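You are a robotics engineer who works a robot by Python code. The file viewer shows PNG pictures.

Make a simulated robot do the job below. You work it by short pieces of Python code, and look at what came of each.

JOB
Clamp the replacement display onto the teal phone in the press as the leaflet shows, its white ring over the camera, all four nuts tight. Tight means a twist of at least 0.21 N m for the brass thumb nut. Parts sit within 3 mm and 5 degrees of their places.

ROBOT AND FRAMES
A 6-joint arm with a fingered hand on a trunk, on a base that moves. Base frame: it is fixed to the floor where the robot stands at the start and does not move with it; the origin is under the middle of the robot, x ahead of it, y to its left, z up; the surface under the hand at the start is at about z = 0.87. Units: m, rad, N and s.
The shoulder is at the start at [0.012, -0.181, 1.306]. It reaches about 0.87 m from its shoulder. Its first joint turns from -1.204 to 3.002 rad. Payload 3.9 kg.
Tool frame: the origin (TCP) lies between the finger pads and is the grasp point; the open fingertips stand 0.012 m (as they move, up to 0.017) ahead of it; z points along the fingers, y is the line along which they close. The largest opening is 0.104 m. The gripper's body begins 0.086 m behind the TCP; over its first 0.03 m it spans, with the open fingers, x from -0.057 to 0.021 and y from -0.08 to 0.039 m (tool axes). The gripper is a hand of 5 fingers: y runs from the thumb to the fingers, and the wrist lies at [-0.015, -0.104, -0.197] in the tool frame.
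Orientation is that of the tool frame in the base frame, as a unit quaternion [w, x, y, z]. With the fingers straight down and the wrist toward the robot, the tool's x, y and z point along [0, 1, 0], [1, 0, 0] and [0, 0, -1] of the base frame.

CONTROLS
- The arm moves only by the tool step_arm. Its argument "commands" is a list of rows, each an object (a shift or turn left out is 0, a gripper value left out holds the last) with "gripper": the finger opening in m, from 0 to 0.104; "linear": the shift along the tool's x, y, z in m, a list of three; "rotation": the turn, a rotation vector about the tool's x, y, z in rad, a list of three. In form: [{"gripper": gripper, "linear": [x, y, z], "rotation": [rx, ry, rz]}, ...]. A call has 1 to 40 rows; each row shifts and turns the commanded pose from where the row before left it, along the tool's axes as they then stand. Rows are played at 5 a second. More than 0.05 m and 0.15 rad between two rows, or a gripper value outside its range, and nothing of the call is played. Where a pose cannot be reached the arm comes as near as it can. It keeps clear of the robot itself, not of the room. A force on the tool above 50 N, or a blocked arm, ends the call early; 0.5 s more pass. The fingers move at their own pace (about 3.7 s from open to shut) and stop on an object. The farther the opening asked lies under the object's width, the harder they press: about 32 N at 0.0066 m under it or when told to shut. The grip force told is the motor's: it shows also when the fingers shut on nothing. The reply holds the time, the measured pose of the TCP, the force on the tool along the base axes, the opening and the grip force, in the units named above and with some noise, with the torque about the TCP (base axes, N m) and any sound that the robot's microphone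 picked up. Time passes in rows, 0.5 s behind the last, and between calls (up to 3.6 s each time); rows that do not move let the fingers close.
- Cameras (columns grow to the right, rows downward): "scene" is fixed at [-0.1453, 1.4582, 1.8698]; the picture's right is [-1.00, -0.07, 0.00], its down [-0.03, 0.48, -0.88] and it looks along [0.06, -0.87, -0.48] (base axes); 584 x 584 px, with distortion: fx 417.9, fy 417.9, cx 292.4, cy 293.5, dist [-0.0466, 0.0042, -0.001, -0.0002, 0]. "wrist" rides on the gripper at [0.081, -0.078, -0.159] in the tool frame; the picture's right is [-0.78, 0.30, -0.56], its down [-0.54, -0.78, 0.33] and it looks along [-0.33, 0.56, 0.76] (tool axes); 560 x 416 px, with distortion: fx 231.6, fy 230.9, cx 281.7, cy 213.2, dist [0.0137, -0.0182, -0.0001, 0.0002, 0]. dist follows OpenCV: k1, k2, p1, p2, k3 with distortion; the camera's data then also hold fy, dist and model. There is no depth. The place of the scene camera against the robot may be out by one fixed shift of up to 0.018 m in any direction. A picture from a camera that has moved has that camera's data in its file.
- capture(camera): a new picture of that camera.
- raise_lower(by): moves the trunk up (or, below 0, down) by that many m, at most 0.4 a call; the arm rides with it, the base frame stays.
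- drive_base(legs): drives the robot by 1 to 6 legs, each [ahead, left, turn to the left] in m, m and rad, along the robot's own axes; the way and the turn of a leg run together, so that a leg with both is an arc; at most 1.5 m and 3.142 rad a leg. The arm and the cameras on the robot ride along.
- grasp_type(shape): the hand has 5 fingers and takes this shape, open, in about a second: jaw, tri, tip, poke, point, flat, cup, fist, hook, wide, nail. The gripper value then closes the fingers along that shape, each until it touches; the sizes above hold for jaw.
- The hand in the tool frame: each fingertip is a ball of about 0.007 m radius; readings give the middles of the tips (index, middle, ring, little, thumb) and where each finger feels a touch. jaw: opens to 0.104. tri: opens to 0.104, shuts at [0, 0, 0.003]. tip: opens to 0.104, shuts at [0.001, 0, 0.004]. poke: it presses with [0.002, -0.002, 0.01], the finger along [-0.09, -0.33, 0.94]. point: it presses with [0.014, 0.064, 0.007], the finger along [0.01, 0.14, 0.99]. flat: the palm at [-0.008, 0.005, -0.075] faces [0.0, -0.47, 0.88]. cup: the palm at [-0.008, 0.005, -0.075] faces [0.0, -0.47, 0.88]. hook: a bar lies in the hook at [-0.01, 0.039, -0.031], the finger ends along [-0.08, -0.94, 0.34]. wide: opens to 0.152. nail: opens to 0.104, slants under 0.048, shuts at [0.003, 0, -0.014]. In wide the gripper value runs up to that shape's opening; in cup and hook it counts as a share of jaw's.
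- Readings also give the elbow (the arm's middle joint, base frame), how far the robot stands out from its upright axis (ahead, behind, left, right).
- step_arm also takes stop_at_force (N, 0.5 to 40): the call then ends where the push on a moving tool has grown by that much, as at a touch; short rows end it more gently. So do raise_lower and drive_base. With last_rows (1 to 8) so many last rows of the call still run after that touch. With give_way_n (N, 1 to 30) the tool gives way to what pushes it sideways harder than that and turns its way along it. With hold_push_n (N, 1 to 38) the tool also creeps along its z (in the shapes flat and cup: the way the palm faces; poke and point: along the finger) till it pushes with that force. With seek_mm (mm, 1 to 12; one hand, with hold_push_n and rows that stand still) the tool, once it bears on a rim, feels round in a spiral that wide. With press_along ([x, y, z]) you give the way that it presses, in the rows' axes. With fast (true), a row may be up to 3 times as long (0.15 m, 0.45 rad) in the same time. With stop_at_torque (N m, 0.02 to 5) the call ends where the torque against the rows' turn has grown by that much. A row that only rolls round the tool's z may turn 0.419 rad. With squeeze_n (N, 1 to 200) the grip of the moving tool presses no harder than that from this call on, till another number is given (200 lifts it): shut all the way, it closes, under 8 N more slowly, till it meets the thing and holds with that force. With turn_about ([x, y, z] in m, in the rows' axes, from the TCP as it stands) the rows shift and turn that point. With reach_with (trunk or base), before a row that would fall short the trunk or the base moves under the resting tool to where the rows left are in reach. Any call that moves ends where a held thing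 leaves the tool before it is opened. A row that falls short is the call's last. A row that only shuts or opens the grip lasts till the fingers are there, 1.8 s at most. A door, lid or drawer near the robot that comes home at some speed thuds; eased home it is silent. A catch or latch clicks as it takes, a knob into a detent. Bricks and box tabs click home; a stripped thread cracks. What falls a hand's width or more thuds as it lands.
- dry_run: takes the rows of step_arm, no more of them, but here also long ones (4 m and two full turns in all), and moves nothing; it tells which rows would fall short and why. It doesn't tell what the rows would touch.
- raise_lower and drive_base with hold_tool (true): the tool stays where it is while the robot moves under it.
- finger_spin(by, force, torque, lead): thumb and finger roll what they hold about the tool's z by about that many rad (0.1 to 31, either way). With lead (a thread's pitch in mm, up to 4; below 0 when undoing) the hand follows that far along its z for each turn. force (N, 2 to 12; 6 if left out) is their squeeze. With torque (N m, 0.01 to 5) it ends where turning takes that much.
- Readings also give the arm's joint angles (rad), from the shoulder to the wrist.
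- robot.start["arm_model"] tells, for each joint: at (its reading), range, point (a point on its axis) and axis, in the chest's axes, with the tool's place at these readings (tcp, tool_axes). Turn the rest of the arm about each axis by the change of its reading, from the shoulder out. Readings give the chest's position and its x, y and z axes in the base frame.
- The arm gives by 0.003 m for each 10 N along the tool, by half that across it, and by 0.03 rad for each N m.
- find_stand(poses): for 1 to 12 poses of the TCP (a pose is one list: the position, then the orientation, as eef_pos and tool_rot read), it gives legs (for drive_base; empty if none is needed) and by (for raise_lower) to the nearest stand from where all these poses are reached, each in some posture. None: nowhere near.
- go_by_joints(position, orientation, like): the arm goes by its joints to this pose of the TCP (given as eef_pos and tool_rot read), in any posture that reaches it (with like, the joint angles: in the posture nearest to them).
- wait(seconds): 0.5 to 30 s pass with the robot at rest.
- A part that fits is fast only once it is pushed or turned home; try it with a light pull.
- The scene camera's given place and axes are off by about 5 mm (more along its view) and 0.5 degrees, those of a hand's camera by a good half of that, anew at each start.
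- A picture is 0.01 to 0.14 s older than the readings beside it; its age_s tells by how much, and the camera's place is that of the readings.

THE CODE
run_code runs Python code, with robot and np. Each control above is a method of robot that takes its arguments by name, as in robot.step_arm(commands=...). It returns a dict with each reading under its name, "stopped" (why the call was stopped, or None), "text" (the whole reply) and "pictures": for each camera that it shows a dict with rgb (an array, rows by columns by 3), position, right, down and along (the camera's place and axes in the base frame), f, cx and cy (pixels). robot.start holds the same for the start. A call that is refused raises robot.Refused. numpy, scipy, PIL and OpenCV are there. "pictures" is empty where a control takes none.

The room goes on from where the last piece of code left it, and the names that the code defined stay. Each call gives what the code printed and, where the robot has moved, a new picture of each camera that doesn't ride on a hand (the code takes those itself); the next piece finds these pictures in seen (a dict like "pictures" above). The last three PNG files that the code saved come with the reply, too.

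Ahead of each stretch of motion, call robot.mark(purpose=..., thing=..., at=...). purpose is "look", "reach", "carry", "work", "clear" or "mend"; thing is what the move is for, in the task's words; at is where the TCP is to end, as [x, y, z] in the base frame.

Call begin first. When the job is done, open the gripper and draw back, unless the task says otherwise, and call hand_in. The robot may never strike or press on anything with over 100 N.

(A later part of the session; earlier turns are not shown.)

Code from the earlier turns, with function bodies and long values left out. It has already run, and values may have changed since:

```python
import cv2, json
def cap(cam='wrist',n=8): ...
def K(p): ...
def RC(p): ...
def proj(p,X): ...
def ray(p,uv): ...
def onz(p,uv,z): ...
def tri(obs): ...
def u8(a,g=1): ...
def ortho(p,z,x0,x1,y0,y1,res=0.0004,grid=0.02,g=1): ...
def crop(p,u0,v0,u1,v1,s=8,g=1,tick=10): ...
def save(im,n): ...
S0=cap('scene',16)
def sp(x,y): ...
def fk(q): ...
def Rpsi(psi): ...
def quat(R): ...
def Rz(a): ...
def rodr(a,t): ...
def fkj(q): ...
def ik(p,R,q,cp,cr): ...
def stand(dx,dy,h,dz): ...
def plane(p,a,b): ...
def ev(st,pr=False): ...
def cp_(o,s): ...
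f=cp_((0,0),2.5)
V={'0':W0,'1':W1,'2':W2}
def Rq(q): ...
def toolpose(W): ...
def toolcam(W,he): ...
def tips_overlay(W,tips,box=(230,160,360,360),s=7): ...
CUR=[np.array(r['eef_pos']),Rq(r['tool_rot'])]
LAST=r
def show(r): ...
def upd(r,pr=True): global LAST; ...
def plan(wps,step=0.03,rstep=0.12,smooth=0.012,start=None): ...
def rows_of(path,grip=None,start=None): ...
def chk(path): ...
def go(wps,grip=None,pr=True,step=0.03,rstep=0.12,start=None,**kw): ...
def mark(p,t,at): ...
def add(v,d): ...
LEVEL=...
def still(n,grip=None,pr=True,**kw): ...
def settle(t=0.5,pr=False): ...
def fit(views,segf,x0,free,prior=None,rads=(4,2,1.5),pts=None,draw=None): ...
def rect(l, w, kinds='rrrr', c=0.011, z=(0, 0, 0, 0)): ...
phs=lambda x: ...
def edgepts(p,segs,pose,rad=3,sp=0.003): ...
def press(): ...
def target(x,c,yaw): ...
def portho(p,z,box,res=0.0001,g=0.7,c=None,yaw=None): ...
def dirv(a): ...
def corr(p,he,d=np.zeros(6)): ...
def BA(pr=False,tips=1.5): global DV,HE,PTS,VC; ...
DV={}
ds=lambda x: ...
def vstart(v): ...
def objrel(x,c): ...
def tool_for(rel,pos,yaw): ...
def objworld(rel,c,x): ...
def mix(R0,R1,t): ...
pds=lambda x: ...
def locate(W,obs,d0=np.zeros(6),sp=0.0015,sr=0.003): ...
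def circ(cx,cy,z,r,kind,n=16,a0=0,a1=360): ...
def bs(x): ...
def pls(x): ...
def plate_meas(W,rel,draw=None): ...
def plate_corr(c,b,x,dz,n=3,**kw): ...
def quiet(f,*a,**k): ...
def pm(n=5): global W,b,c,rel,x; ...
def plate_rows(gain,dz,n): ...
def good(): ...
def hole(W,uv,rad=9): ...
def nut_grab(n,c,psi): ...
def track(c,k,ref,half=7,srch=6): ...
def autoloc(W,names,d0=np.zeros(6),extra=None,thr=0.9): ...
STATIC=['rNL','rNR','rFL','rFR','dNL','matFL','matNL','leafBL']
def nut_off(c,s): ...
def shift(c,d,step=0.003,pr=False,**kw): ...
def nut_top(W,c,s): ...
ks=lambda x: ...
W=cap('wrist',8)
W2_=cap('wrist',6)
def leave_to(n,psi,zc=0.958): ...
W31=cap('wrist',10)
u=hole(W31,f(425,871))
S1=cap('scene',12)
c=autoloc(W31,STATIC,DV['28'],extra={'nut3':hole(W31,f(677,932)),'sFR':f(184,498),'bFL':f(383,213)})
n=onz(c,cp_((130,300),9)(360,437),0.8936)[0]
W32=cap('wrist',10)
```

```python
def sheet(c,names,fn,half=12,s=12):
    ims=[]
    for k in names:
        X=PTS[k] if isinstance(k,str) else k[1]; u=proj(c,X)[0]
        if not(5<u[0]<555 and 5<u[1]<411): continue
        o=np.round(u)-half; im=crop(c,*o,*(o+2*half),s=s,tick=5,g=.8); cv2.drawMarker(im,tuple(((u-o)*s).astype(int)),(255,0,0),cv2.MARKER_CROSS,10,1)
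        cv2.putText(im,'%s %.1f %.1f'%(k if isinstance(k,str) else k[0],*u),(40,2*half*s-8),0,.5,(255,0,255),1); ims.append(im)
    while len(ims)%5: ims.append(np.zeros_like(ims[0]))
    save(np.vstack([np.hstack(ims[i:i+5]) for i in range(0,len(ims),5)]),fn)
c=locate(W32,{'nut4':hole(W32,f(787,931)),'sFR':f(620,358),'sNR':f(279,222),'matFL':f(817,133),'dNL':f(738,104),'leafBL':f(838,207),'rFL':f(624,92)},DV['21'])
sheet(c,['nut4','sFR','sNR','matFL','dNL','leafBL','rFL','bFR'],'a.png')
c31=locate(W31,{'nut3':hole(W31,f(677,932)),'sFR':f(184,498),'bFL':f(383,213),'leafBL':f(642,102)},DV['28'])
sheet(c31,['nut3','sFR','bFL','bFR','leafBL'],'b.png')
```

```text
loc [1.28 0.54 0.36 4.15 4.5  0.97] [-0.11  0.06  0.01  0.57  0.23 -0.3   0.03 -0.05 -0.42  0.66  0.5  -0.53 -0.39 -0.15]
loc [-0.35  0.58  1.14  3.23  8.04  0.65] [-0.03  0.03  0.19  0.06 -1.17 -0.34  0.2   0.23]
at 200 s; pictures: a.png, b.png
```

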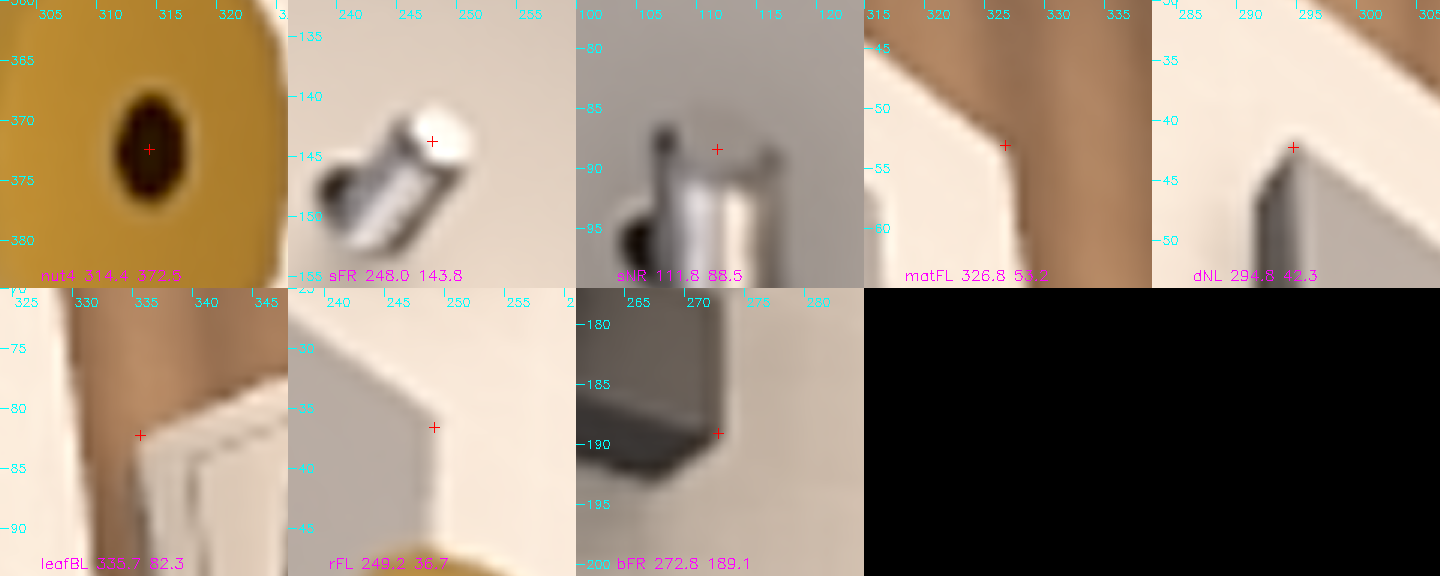

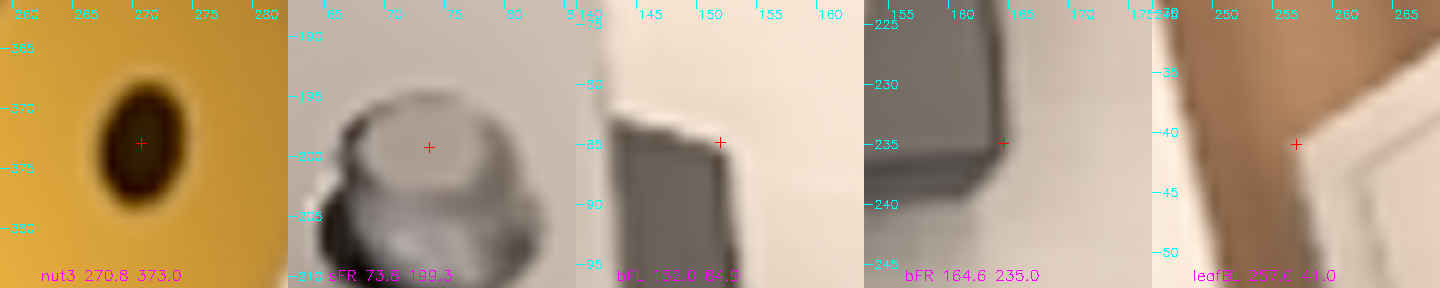

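```python
V['31']=W31;V['32']=W32
add('31',{'nut3':hole(W31,f(677,932)),'sFR':(73.3,198.7),'bFL':(152.9,85.0),'bFR':(164.9,235.5),'leafBL':(256.8,40.8),'pFL':f(273,958),'dFR':f(585,214),'nut2b':cp_((130,300),9)(360,437)})
add('32',{'nut4':hole(W32,f(787,931)),'sFR':(248.5,143.3),'sNR':(111.8,88.3),'matFL':(326.8,53.2),'dNL':(295,41.9),'leafBL':(335.2,82.6),'rFL':(249.3,36.6),'bFR':(273.2,189.2),'pFL':f(588,667),'dFR':f(801,268),'nut2b':hole(W32,f(679,646))})
LEVEL[-1]+=['pFL','dFR']; LEVEL[-2]+=['nut2b']; print(LEVEL[-2:])
BA(); PC,PA=press(); STATIC+=['pFL','dFR']
c=VC['32']; c['d']=DV['32']; n=PTS['nut2b']; print(n,c['tp'])
def nut_grab(n,c,psi,lm):
    mark('reach','brass thumb nut',[n[0],n[1],0.894])
    r=go([((n[0],n[1],0.905),Rpsi(psi),0.005),((n[0],n[1],0.8937),None,0.005)],start=[c['tp'],c['tR']],stop_at_force=4,pr=False)
    W=cap('wrist',6); cc=autoloc(W,lm,c['d']); u=hole(W,proj(cc,n)[0]); X=cc['tR'].T@(onz(cc,u,n[2])[0]-cc['tp']); print(r['stopped'],'nut in tool',X*1000,u)
    assert not r['stopped'] and np.abs(X).max()<0.003
    dl=[float(v) if abs(v)>0.0007 else 0. for v in X]
    r=upd(robot.step_arm(commands=[{'linear':dl,'gripper':0.015}]+[{}]*5,squeeze_n=9))
    W=cap('wrist',8); cc=autoloc(W,lm,cc['d']); u=hole(W,u); X=cc['tR'].T@(onz(cc,u,n[2])[0]-cc['tp']); print('nut in tool',X*1000,u)
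    save(crop(W,225,205,325,315,s=8,g=.8),'b.png')
    return cc,X,X+cc['tR'].T@[0,0,-0.0153]
cg,NT,NB=nut_grab(n,c,65,STATIC+['nut4','sFR','bFR'])
```

```text
[['nut1', 'nut2', 'nut3', 'nut4', 'nut2b'], ['rNL', 'rNR', 'rFL', 'rFR', 'dNL', 'pFL', 'dFR']]
HE [-3.3572 -0.3792  0.7601  4.5037  1.8051 -0.4212] sd [0.7998 0.7426 0.8834 2.3607 2.0303 2.6198] cost 155.87534053167343
30 [-0.27  0.15  0.86  4.18 -0.26  1.42]
31 [-0.11  0.82  1.44  1.7   2.94  1.67]
32 [1.19 0.63 0.46 3.27 1.9  0.01]
{'sNR': 0.22, 'matFL': 0.12, 'sFR': 0.26, 'bFR': 0.14, 'leafBL': 0.59, 'nut4': 0.04, 'rFL': 0.12, 'dNL': 0.22, 'pFL': 0.49, 'dFR': 0.57, 'nut2b': 0.22}
press [ 0.6066 -0.1012  0.9242] (np.float64(-4.5029629092029975), np.float64(-4.518106677170394)) [ 0.6064 -0.101   0.8892]
[ 0.6864 -0.2489  0.8936] [ 0.6852 -0.249   0.911 ]
['rFL', 'dNL', 'matFL', 'leafBL', 'pFL', 'dFR', 'nut4', 'bFR']
loc [ 0.81  0.82 -0.88  2.41 -3.02 -1.26] [-0.17  0.12 -0.04 -0.01  0.02 -0.25  0.26 -0.15 -0.03 -0.49 -0.23  0.54 -0.03  0.14  0.24  0.13]
None nut in tool [ 0.0348 -0.8683  0.9591] [280.523 255.684]
stopped None t 203.0 pos [0.6858, -0.2493, 0.8941] psi 65.04 z [-0.0009 -0.0039 -1.    ] F [0.8, 1.2, 0.8] T [0.0, 0.02, -0.01] w 0.0235 9.5
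    mean force: [-0.04, 0.19, 0.62]
    fingertips: [[0.0011, 0.0174, 0.0034], [-0.0083, -0.0036, -0.0552], [-0.0251, -0.007, -0.063], [-0.0356, -0.0083, -0.068], [-0.0002, -0.0183, 0.0024]]
    touch: [[0.0009, 0.0139, 0.0032], -, -, -, [0.001, -0.0132, 0.002]]
    joint angles: [0.368, 0.696, 0.0, 1.4, 1.176, -1.41, -0.934]
    joints allow a turn about the tool's z of: [3.665, -0.873]
['rFL', 'dNL', 'matFL', 'leafBL', 'pFL', 'dFR', 'nut4', 'bFR']
loc [ 0.23 -0.1  -0.92  0.35 -3.69 -0.88] [-0.04  0.13  0.09 -0.03 -0.25 -0.21  0.2  -0.18 -0.03 -0.22 -0.28  0.51 -0.05  0.15  0.31 -0.02]
nut in tool [-0.3879 -0.1979  0.102 ] [281.7314 255.0221]
at 203 s; pictures: scene, b.png
```

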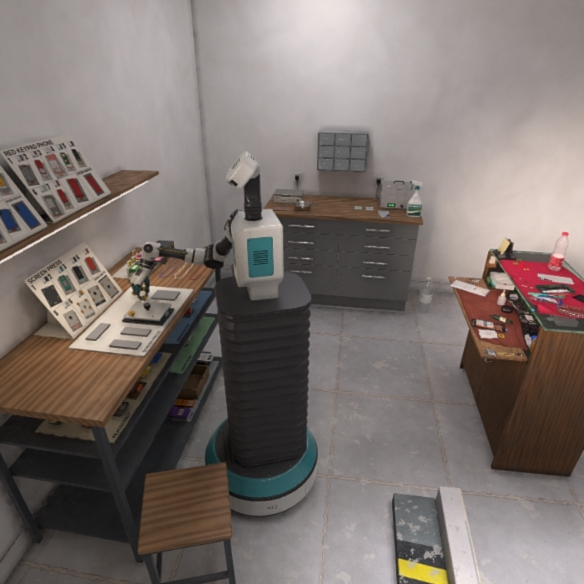

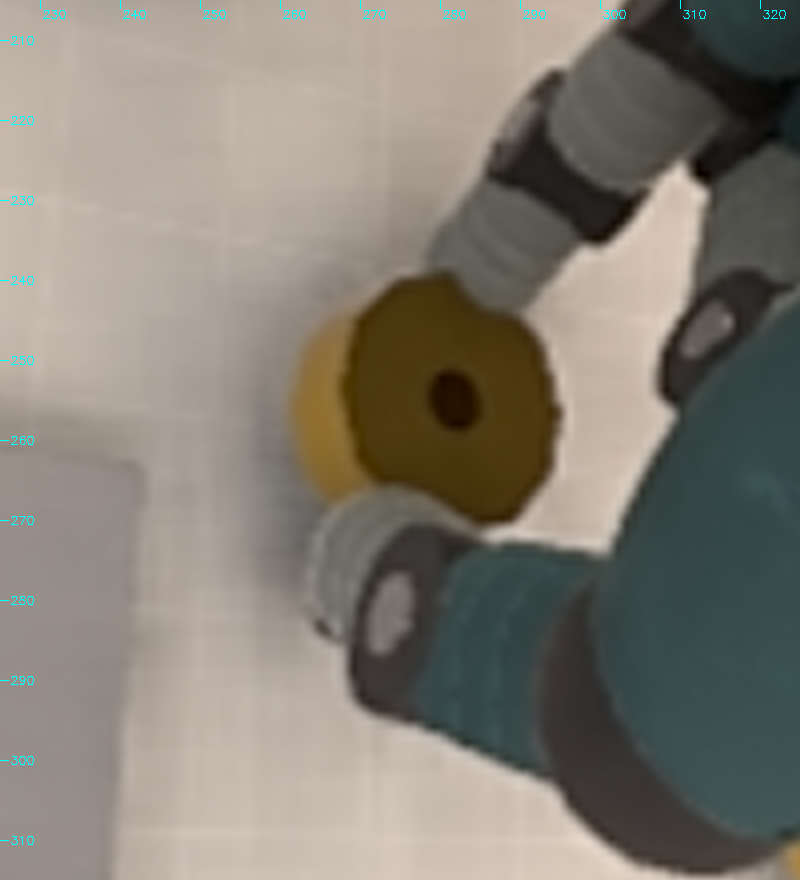

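```python
def carry_to(s,psi,via=None,zc=0.956):
    p=CUR[0].copy(); R0=CUR[1].copy(); R1=Rz(np.radians(psi)-np.arctan2(R0[1,1],R0[0,1]))@R0
    t=(s-R1@NB)[:2]-[0.0008,0.0003]; u=t-p[:2]; u/=np.linalg.norm(u)
    mark('carry','brass thumb nut',[s[0],s[1],0.930])
    w=[(p+[0,0,0.012],None,0.008),((*(p[:2]+u*0.008),0.935),None,0.016),((*(p[:2]+u*0.035),zc),mix(R0,R1,0.2),0.022)]+(via or [])+[((*(t-u*0.010),0.956),R1,0.026),((*t,0.948),None,0.008)]
    r=go(w); settle(); return r
s=PTS['sNR']; carry_to(s,65)
W33=cap('wrist',10); save(crop(W33,100,50,400,340,s=4.5,g=.8),'a.png')
LM=STATIC+['sNL','sFR','bNL','bFR']
c=autoloc(W33,LM,DV['17']); print(hole(W33,(282,255))); d=nut_off(c,s); sheet(c,LM+[('foot',s-[0,0,0.0127])],'b.png')
```

```text
stopped None t 206.7 pos [0.553, -0.1517, 0.9477] psi 65.04 z [ 0.0007 -0.0063 -1.    ] F [0.0, 0.5, -0.2] T [0.0, 0.01, 0.0] w 0.0233 8.9
    fingertips: [[0.0011, 0.0174, 0.0034], [-0.0081, -0.0025, -0.058], [-0.025, -0.0039, -0.0659], [-0.0376, -0.005, -0.0698], [-0.0002, -0.0183, 0.0024]]
    touch: [[0.001, 0.013, 0.0042], -, -, -, [0.0008, -0.0135, 0.0029]]
    joint angles: [-0.059, 0.815, 0.0, 2.175, 1.107, -1.314, -0.375]
    joints allow a turn about the tool's z of: [1.222, -0.873]
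    err mm [-0.5885 -0.3757 -0.3   ] rot mrad [-2.3864 -1.5203  0.7328]
['rNL', 'rNR', 'rFL', 'dNL', 'matFL', 'matNL', 'leafBL', 'bNL']
loc [ 2.2  -0.43  0.14  1.51  2.83  0.13] [-0.38  0.11  0.6  -0.09 -0.63 -0.94 -0.23 -0.41  0.38  0.64 -0.17 -0.08  0.12  0.97  0.24  0.14]
[281.7603 254.7567]
nut bottom - stud [ 0.35 -0.13  8.69]
at 207 s; pictures: scene, a.png, b.png
```

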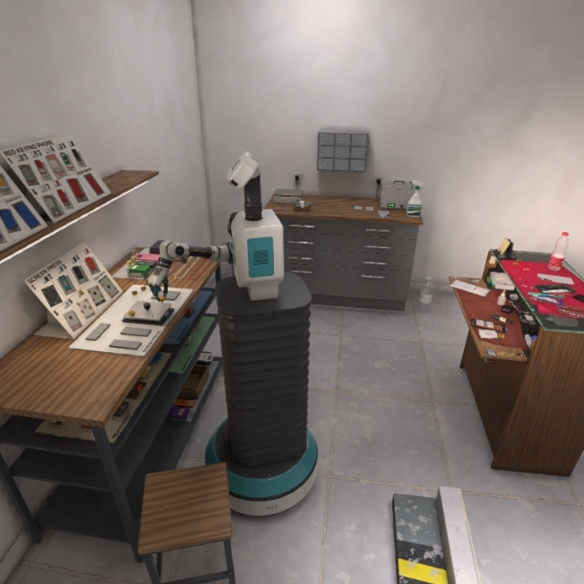

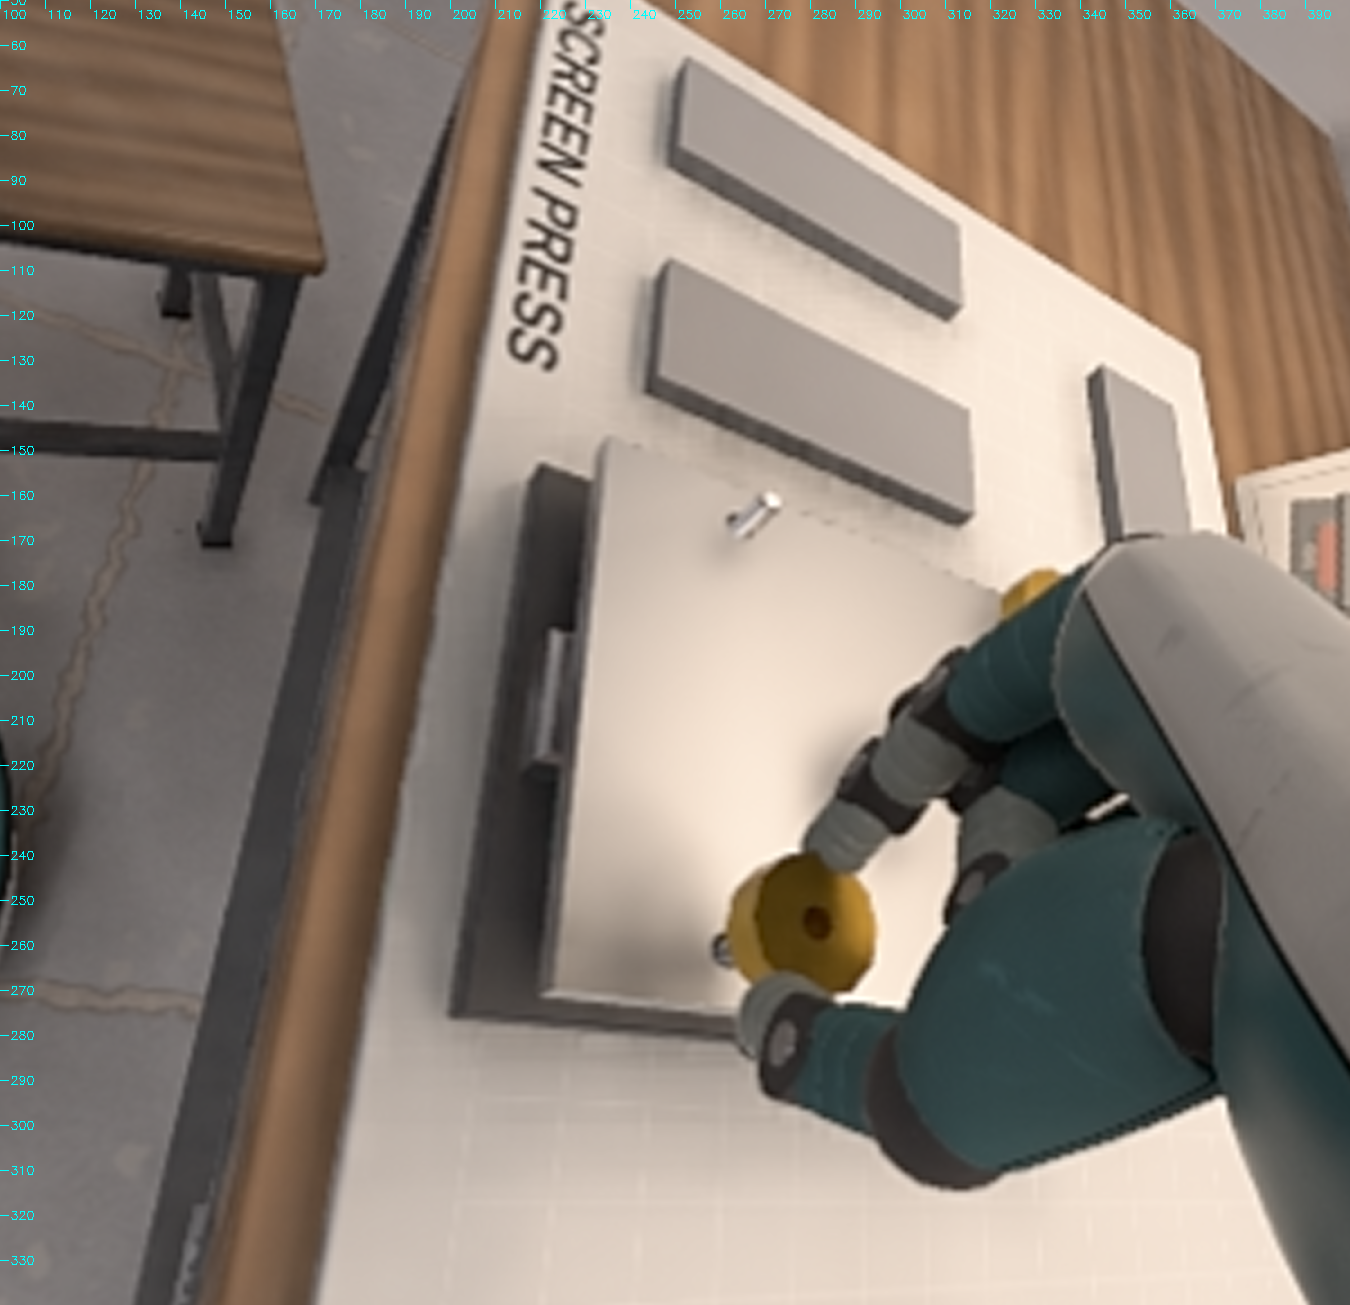

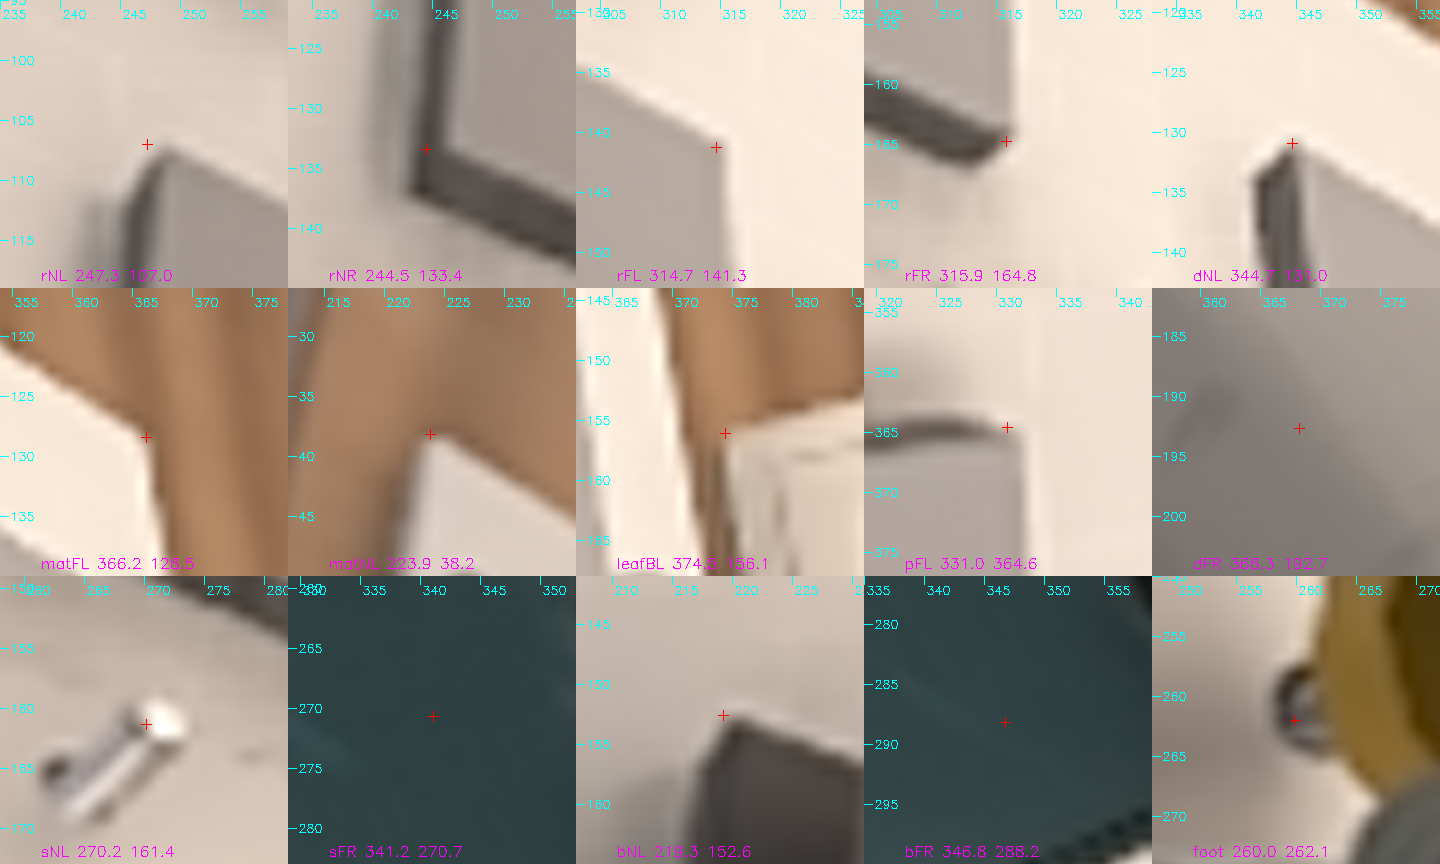

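```python
V['33']=W33; a33=cp_((100,50),4.5)
add('33',{'rNL':(248.9,107.3),'rNR':(246.0,133.5),'rFL':(315.4,141.2),'rFR':(316.4,164.4),'dNL':(345.1,131.0),'matFL':(366.4,128.5),'matNL':(223.6,37.6),'leafBL':(374.2,155.9),'pFL':(332.3,365.5),'sNL':(271.2,161.0),'bNL':(219.9,152.6),'tNR':a33(555,992)})
add('32',{'tNR':f(80,211)})
BA(); PC,PA=press(); c=VC['33']; c['d']=DV['33']; s=PTS['sNR']; d=nut_off(c,s); print(PTS['tNR'])
sheet(c,['tNR','sNL',('foot',s-[0,0,0.0127]),('hole',s+[-0.0009,0.0005,-0.0127])],'b.png')
```

```text
HE [-3.4828 -0.5223  0.702   4.6764  1.6025  0.0752] sd [0.7863 0.7352 0.8791 2.3315 1.972  2.5911] cost 177.532609950595
31 [-0.    0.65  1.73  0.88  4.07  1.86]
32 [1.26 0.35 0.74 3.12 2.66 0.32]
33 [ 1.56  0.05 -1.11  1.52 -0.12 -1.64]
{'sNL': 0.32, 'bNL': 0.08, 'matFL': 0.13, 'matNL': 0.38, 'leafBL': 0.37, 'rFL': 0.09, 'rFR': 0.33, 'rNL': 0.69, 'rNR': 0.4, 'dNL': 0.01, 'pFL': 0.14, 'tNR': 0.1}
press [ 0.6066 -0.1011  0.9241] (np.float64(-4.503219108532723), np.float64(-4.514068646026658)) [ 0.6065 -0.101   0.8891]
nut bottom - stud [-0.15  0.24  7.45]
[ 0.5164 -0.1601  0.9153]
at 207 s; pictures: b.png
```

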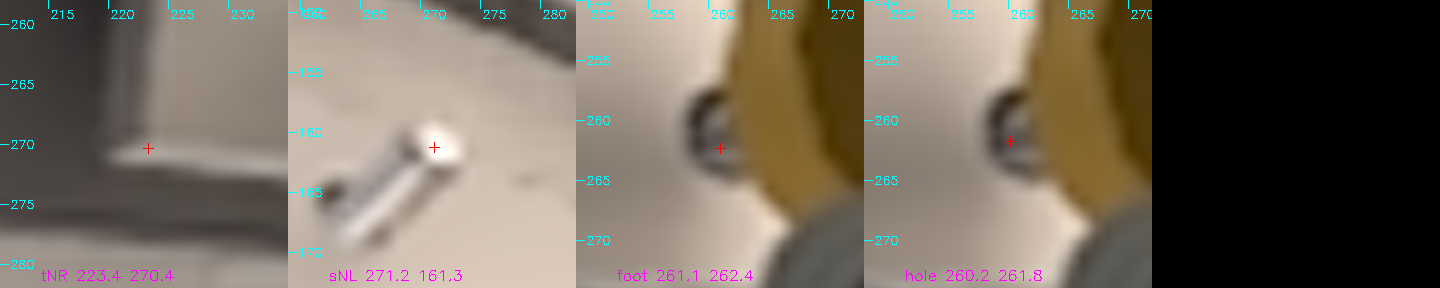

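```python
for k,o in {'FL':[('31',f(355,158)),('32',f(692,202))],'FR':[('31',f(382,561)),('32',f(695,434))],'nutFL':[('31',f(199,93)),('32',f(639,146))]}.items(): print(k,tri([(VC[v],u) for v,u in o]))
def wire(c,box,s,z=0.9114):
    im=crop(c,*box,s=s,g=.7,tick=20); Rp=Rz(np.radians(PA))
    for zz,col in ((z,(0,255,0)),(z-0.008,(255,0,255))):
        P=np.array([(-.085,.066,0),(-.085,-.066,0),(.085,-.066,0),(.085,.066,0),(-.085,.066,0)]); P=np.vstack([np.linspace(P[i],P[i+1],20) for i in range(4)])@Rp.T+[0.6056,-0.1006,zz]
        cv2.polylines(im,[((proj(c,P)-box[:2])*s).astype(np.int32)],False,col,1)
    return im
save(wire(VC['32'],(10,0,300,210),5.5),'a.png'); save(wire(VC['33'],(190,130,340,290),7),'b.png')
```

```text
FL (array([ 0.6957, -0.0427,  0.9107]), [array([-0.01, -0.02]), array([0.  , 0.01])])
FR (array([ 0.6848, -0.1741,  0.9155]), [array([-0.22, -0.19]), array([0.09, 0.16])])
nutFL (array([ 0.6585, -0.0524,  0.9278]), [array([0.09, 0.15]), array([-0.01, -0.1 ])])
at 207 s; pictures: a.png, b.png
```

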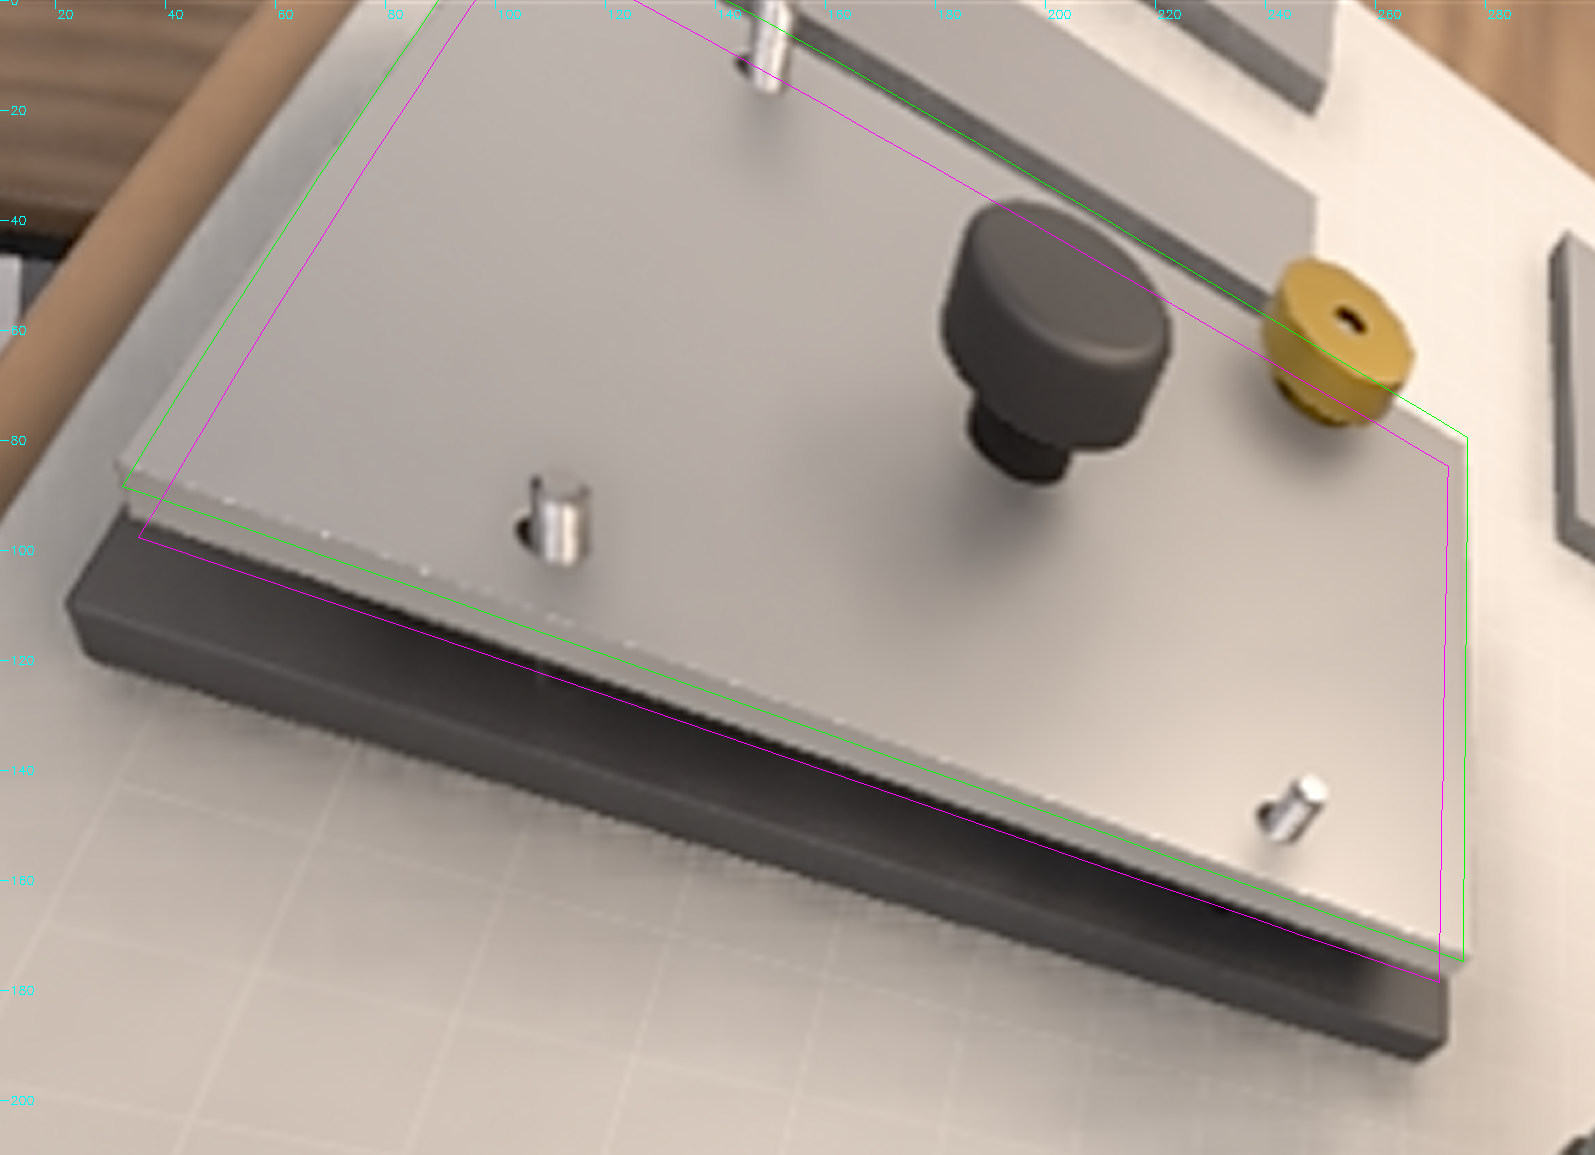

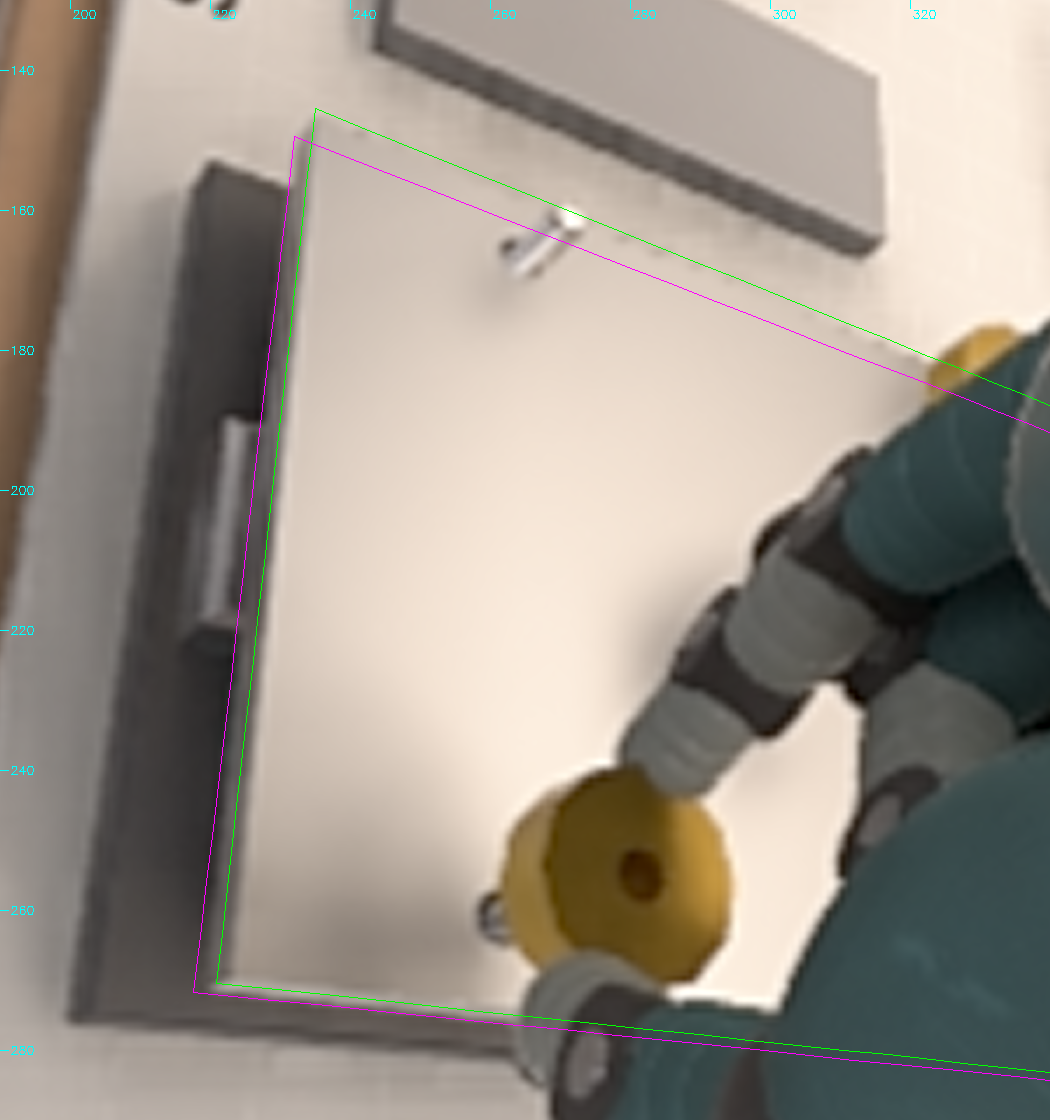

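```python
def set_on(c,s,lm,F=3.5):
    d=nut_off(c,s); assert np.linalg.norm(d[:2])<0.005
    r=shift(c,-d+[0,0,0.002],stop_at_force=3); assert not r['stopped']
    c=autoloc(cap('wrist',8),lm,c['d']); d=nut_off(c,s); assert np.linalg.norm(d[:2])<0.002
    r=go([(c['tp']+[-d[0],-d[1],-0.001],None,0.002),(c['tp']+[-d[0],-d[1],-0.0108-d[2]],None,0.0015)],start=[c['tp'],c['tR']],stop_at_force=F,pr=False); print(r['stopped']); settle(pr=True)
    W=cap('wrist',8); c=autoloc(W,lm,c['d']); d=nut_off(c,s); nut_top(W,c,s); save(crop(W,205,205,325,315,s=9,g=.8),'b.png'); return c
LM=STATIC+['sNL','bNL']
c=set_on(c,s,LM)
```

```text
nut bottom - stud [-0.15  0.24  7.45]
['rNL', 'rNR', 'rFL', 'rFR', 'dNL', 'matFL', 'matNL', 'leafBL', 'pFL', 'bNL']
loc [ 1.28 -0.38  0.26  0.81 -0.72 -1.84] [-0.52 -0.33 -0.28 -0.15  0.02  0.25  0.23  0.44 -0.01 -0.01 -0.25 -0.3   0.35  0.05  0.19  0.15  0.09 -0.08  0.06  0.07]
nut bottom - stud [0.11 0.13 2.05]
None
stopped None t 210.8 pos [0.5541, -0.1514, 0.9316] psi 65.04 z [ 0.0007 -0.0063 -1.    ] F [0.8, 0.9, 2.9] T [0.03, 0.03, -0.02] w 0.023 9.4
    mean force: [-0.08, 0.62, 2.35]
    fingertips: [[0.0011, 0.0174, 0.0034], [-0.0081, -0.0025, -0.058], [-0.025, -0.0039, -0.0659], [-0.0376, -0.005, -0.0698], [0.0001, -0.0182, 0.002]]
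    touch: [[-0.0004, 0.0126, 0.0042], -, -, -, [0.0004, -0.0135, 0.0015]]
    joint angles: [-0.07, 0.77, 0.0, 2.143, 1.077, -1.312, -0.421]
['rNL', 'rNR', 'rFL', 'rFR', 'dNL', 'matFL', 'matNL', 'leafBL', 'pFL', 'sNL', 'bNL']
loc [ 1.   -0.23 -0.07  1.2   1.23 -0.72] [-0.5  -0.34 -0.25 -0.11  0.01  0.1   0.27  0.35  0.04  0.09 -0.19 -0.17  0.28  0.03  0.09  0.09  0.11 -0.14 -0.    0.34  0.01 -0.12]
nut bottom - stud [-0.25  0.05 -9.43]
nut top z 0.9305 res 0.6 tcp [ 0.554  -0.1509  0.93  ] stud in tool [-0.6 -0.2  6. ]
at 211 s; pictures: scene, b.png
```

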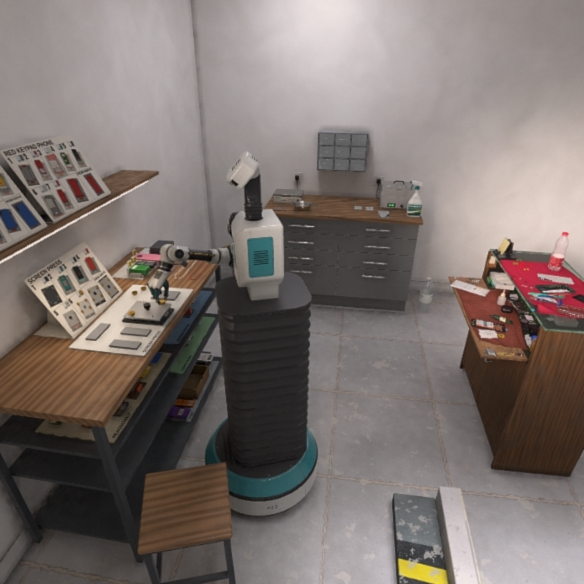

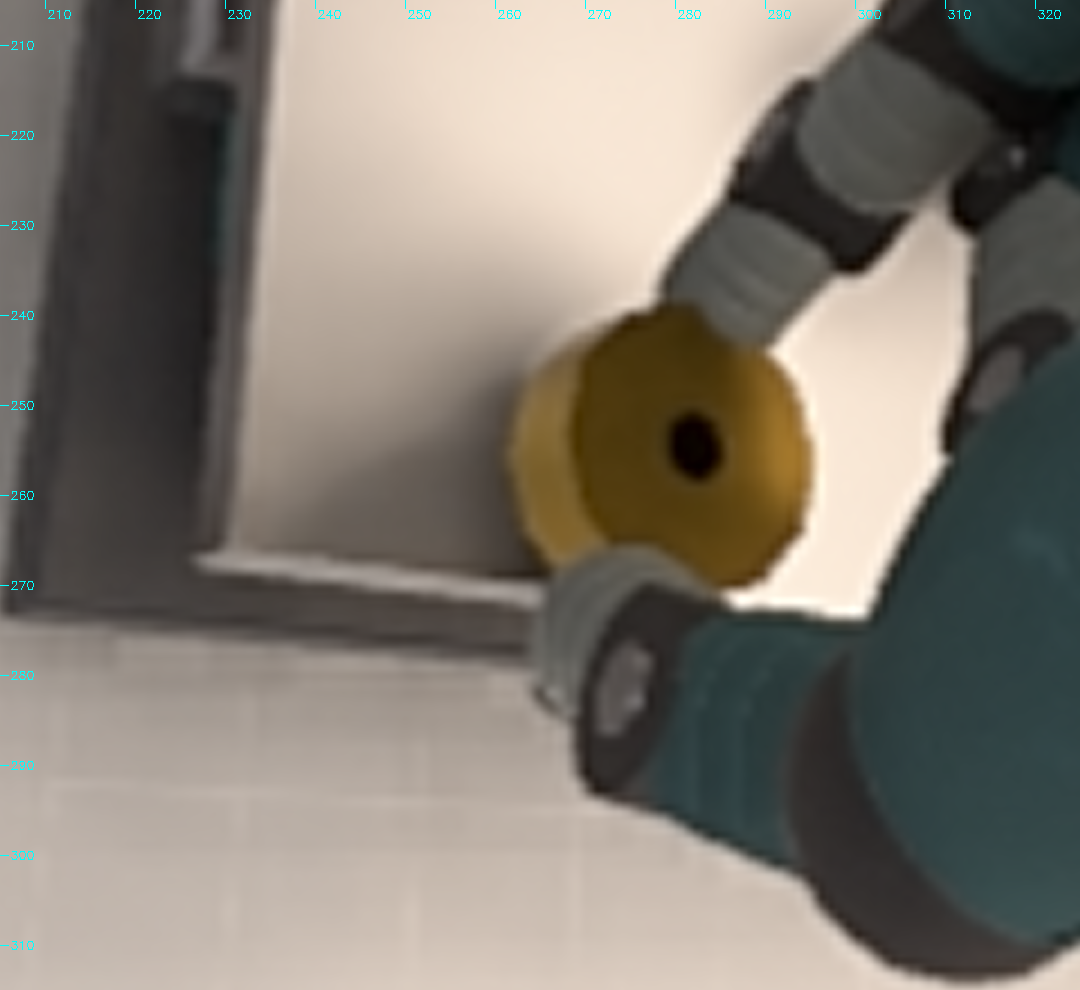

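```python
mark('work','brass thumb nut',CUR[0]+[0,0,-0.003])
ca=c
r=upd(robot.finger_spin(by=8,force=6,torque=0.05,lead=1.0))
W=cap('wrist',8); c=autoloc(W,LM,c['d']); nut_top(W,c,s)
save(np.hstack([wire(cc_,(200,130,320,300),7) for cc_ in (ca,c)]),'b.png')
```

```text
stopped the twist at the wrist rose to the torque asked for t 225.5 pos [0.5542, -0.1522, 0.93] psi 65.04 z [ 0.0007 -0.0063 -1.    ] F [0.1, -1.0, -0.2] T [-0.02, 0.0, 0.01] w 0.0299 0.0
    fingertips: [[-0.0001, 0.0221, 0.0038], [-0.0074, -0.0034, -0.0507], [-0.0253, -0.0059, -0.0585], [-0.0362, -0.0074, -0.065], [0.001, -0.0234, 0.0032]]
    joint angles: [-0.072, 0.768, 0.0, 2.142, 1.075, -1.311, -0.424]
    fingers rolled: 5.376
    strokes: 7
    stopped: the twist at the wrist rose to the torque asked for
['rNL', 'rNR', 'rFL', 'rFR', 'dNL', 'matFL', 'matNL', 'leafBL', 'pFL', 'bNL']
loc [ 1.07  0.61 -0.96  1.06  0.29 -0.49] [-0.45 -0.03 -0.2  -0.19 -0.11  0.14  0.16  0.21  0.13 -0.12 -0.17 -0.11  0.47 -0.03  0.09  0.19  0.11 -0.13 -0.02  0.13]
nut top z 0.9301 res 0.71 tcp [ 0.5539 -0.1516  0.9286] stud in tool [-0.5  0.5  4.5]
at 226 s; pictures: scene, b.png
```

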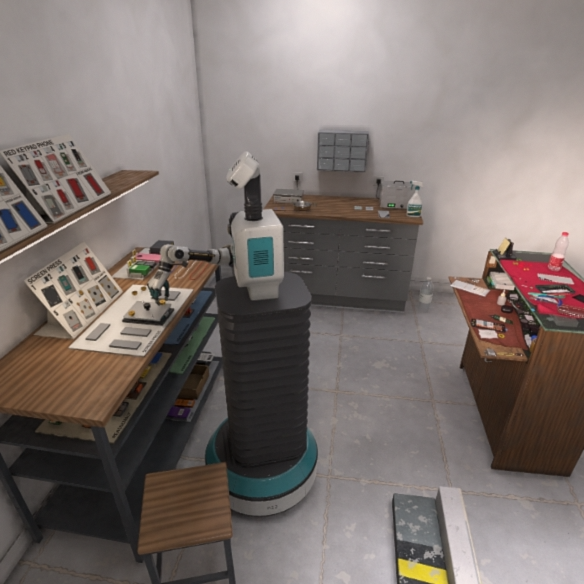

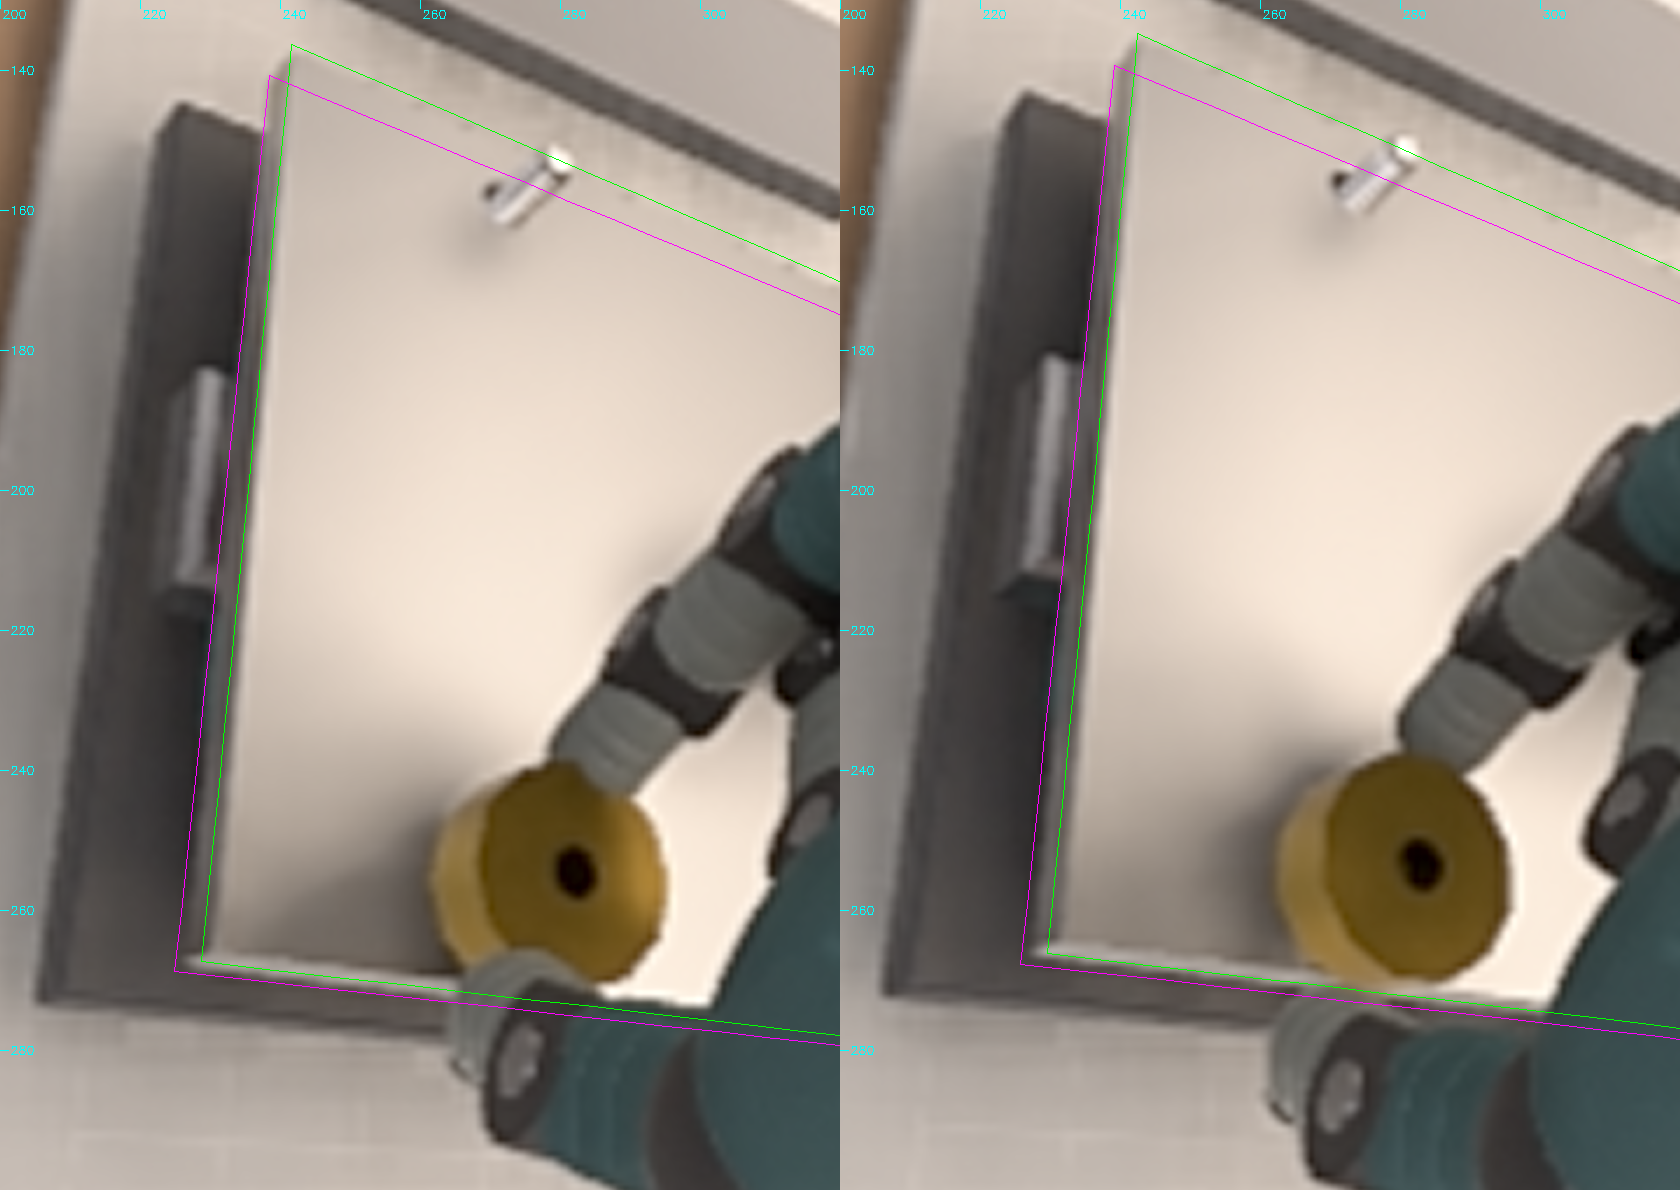

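```python
def hop(s,psi,purpose='reach',zc=0.964,grip=0.040,zend=0.944):
    p=CUR[0].copy(); R0=CUR[1].copy(); R1=Rpsi(psi); t=s[:2]-[0.0003,0.0005]; u=t-p[:2]; u/=np.linalg.norm(u)
    mark(purpose,'brass thumb nut',[s[0],s[1],0.927])
    r=go([(p+[0,0,0.018],None,0.012),((*(p[:2]+u*0.02),zc),mix(R0,R1,0.15),0.022),((*(t-u*0.02),zc),mix(R0,R1,0.9),0.03),((*t,zend),R1,0.016)],grip=grip); settle(); return r
s=PTS['sFL']; hop(s,28,'mend')
W34=cap('wrist',10); c=autoloc(W34,STATIC+['sNL','sFR'],DV['30']); nut_top(W34,c,s)
save(wire(c,(40,100,440,416),3.6),'a.png'); sheet(c,STATIC+['sNL','sFR','bNL'],'b.png')
```

```text
stopped None t 228.8 pos [0.6584, -0.0516, 0.9429] psi 28.15 z [ 0.0007 -0.0027 -1.    ] F [0.2, 0.2, 0.4] T [-0.01, 0.03, -0.01] w 0.0389 0.0
    fingertips: [[-0.0001, 0.0277, 0.0039], [-0.0098, -0.0041, -0.0471], [-0.0248, -0.0067, -0.0553], [-0.0356, -0.0072, -0.0614], [-0.0001, -0.0285, 0.0027]]
    joint angles: [0.33, 0.03, 0.0, 1.843, 0.138, -1.529, -0.157]
    joints allow a turn about the tool's z of: [0.524, -1.396]
    err mm [-0.0045 -0.2675 -1.1   ] rot mrad [-2.7439 -0.6841  2.6369]
['rNL', 'rFL', 'rFR', 'dNL', 'matFL', 'leafBL']
loc [-0.28  1.12 -0.87  4.64 -0.59  1.37] [ 0.02 -0.14 -0.03 -0.18  0.03  1.14  0.13  0.19  0.04 -0.13 -0.41 -0.14]
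nut top z 0.9263 res 0.28 tcp [ 0.6586 -0.0509  0.9414] stud in tool [-0.   0.1 17.3]
at 229 s; pictures: scene, a.png, b.png
```

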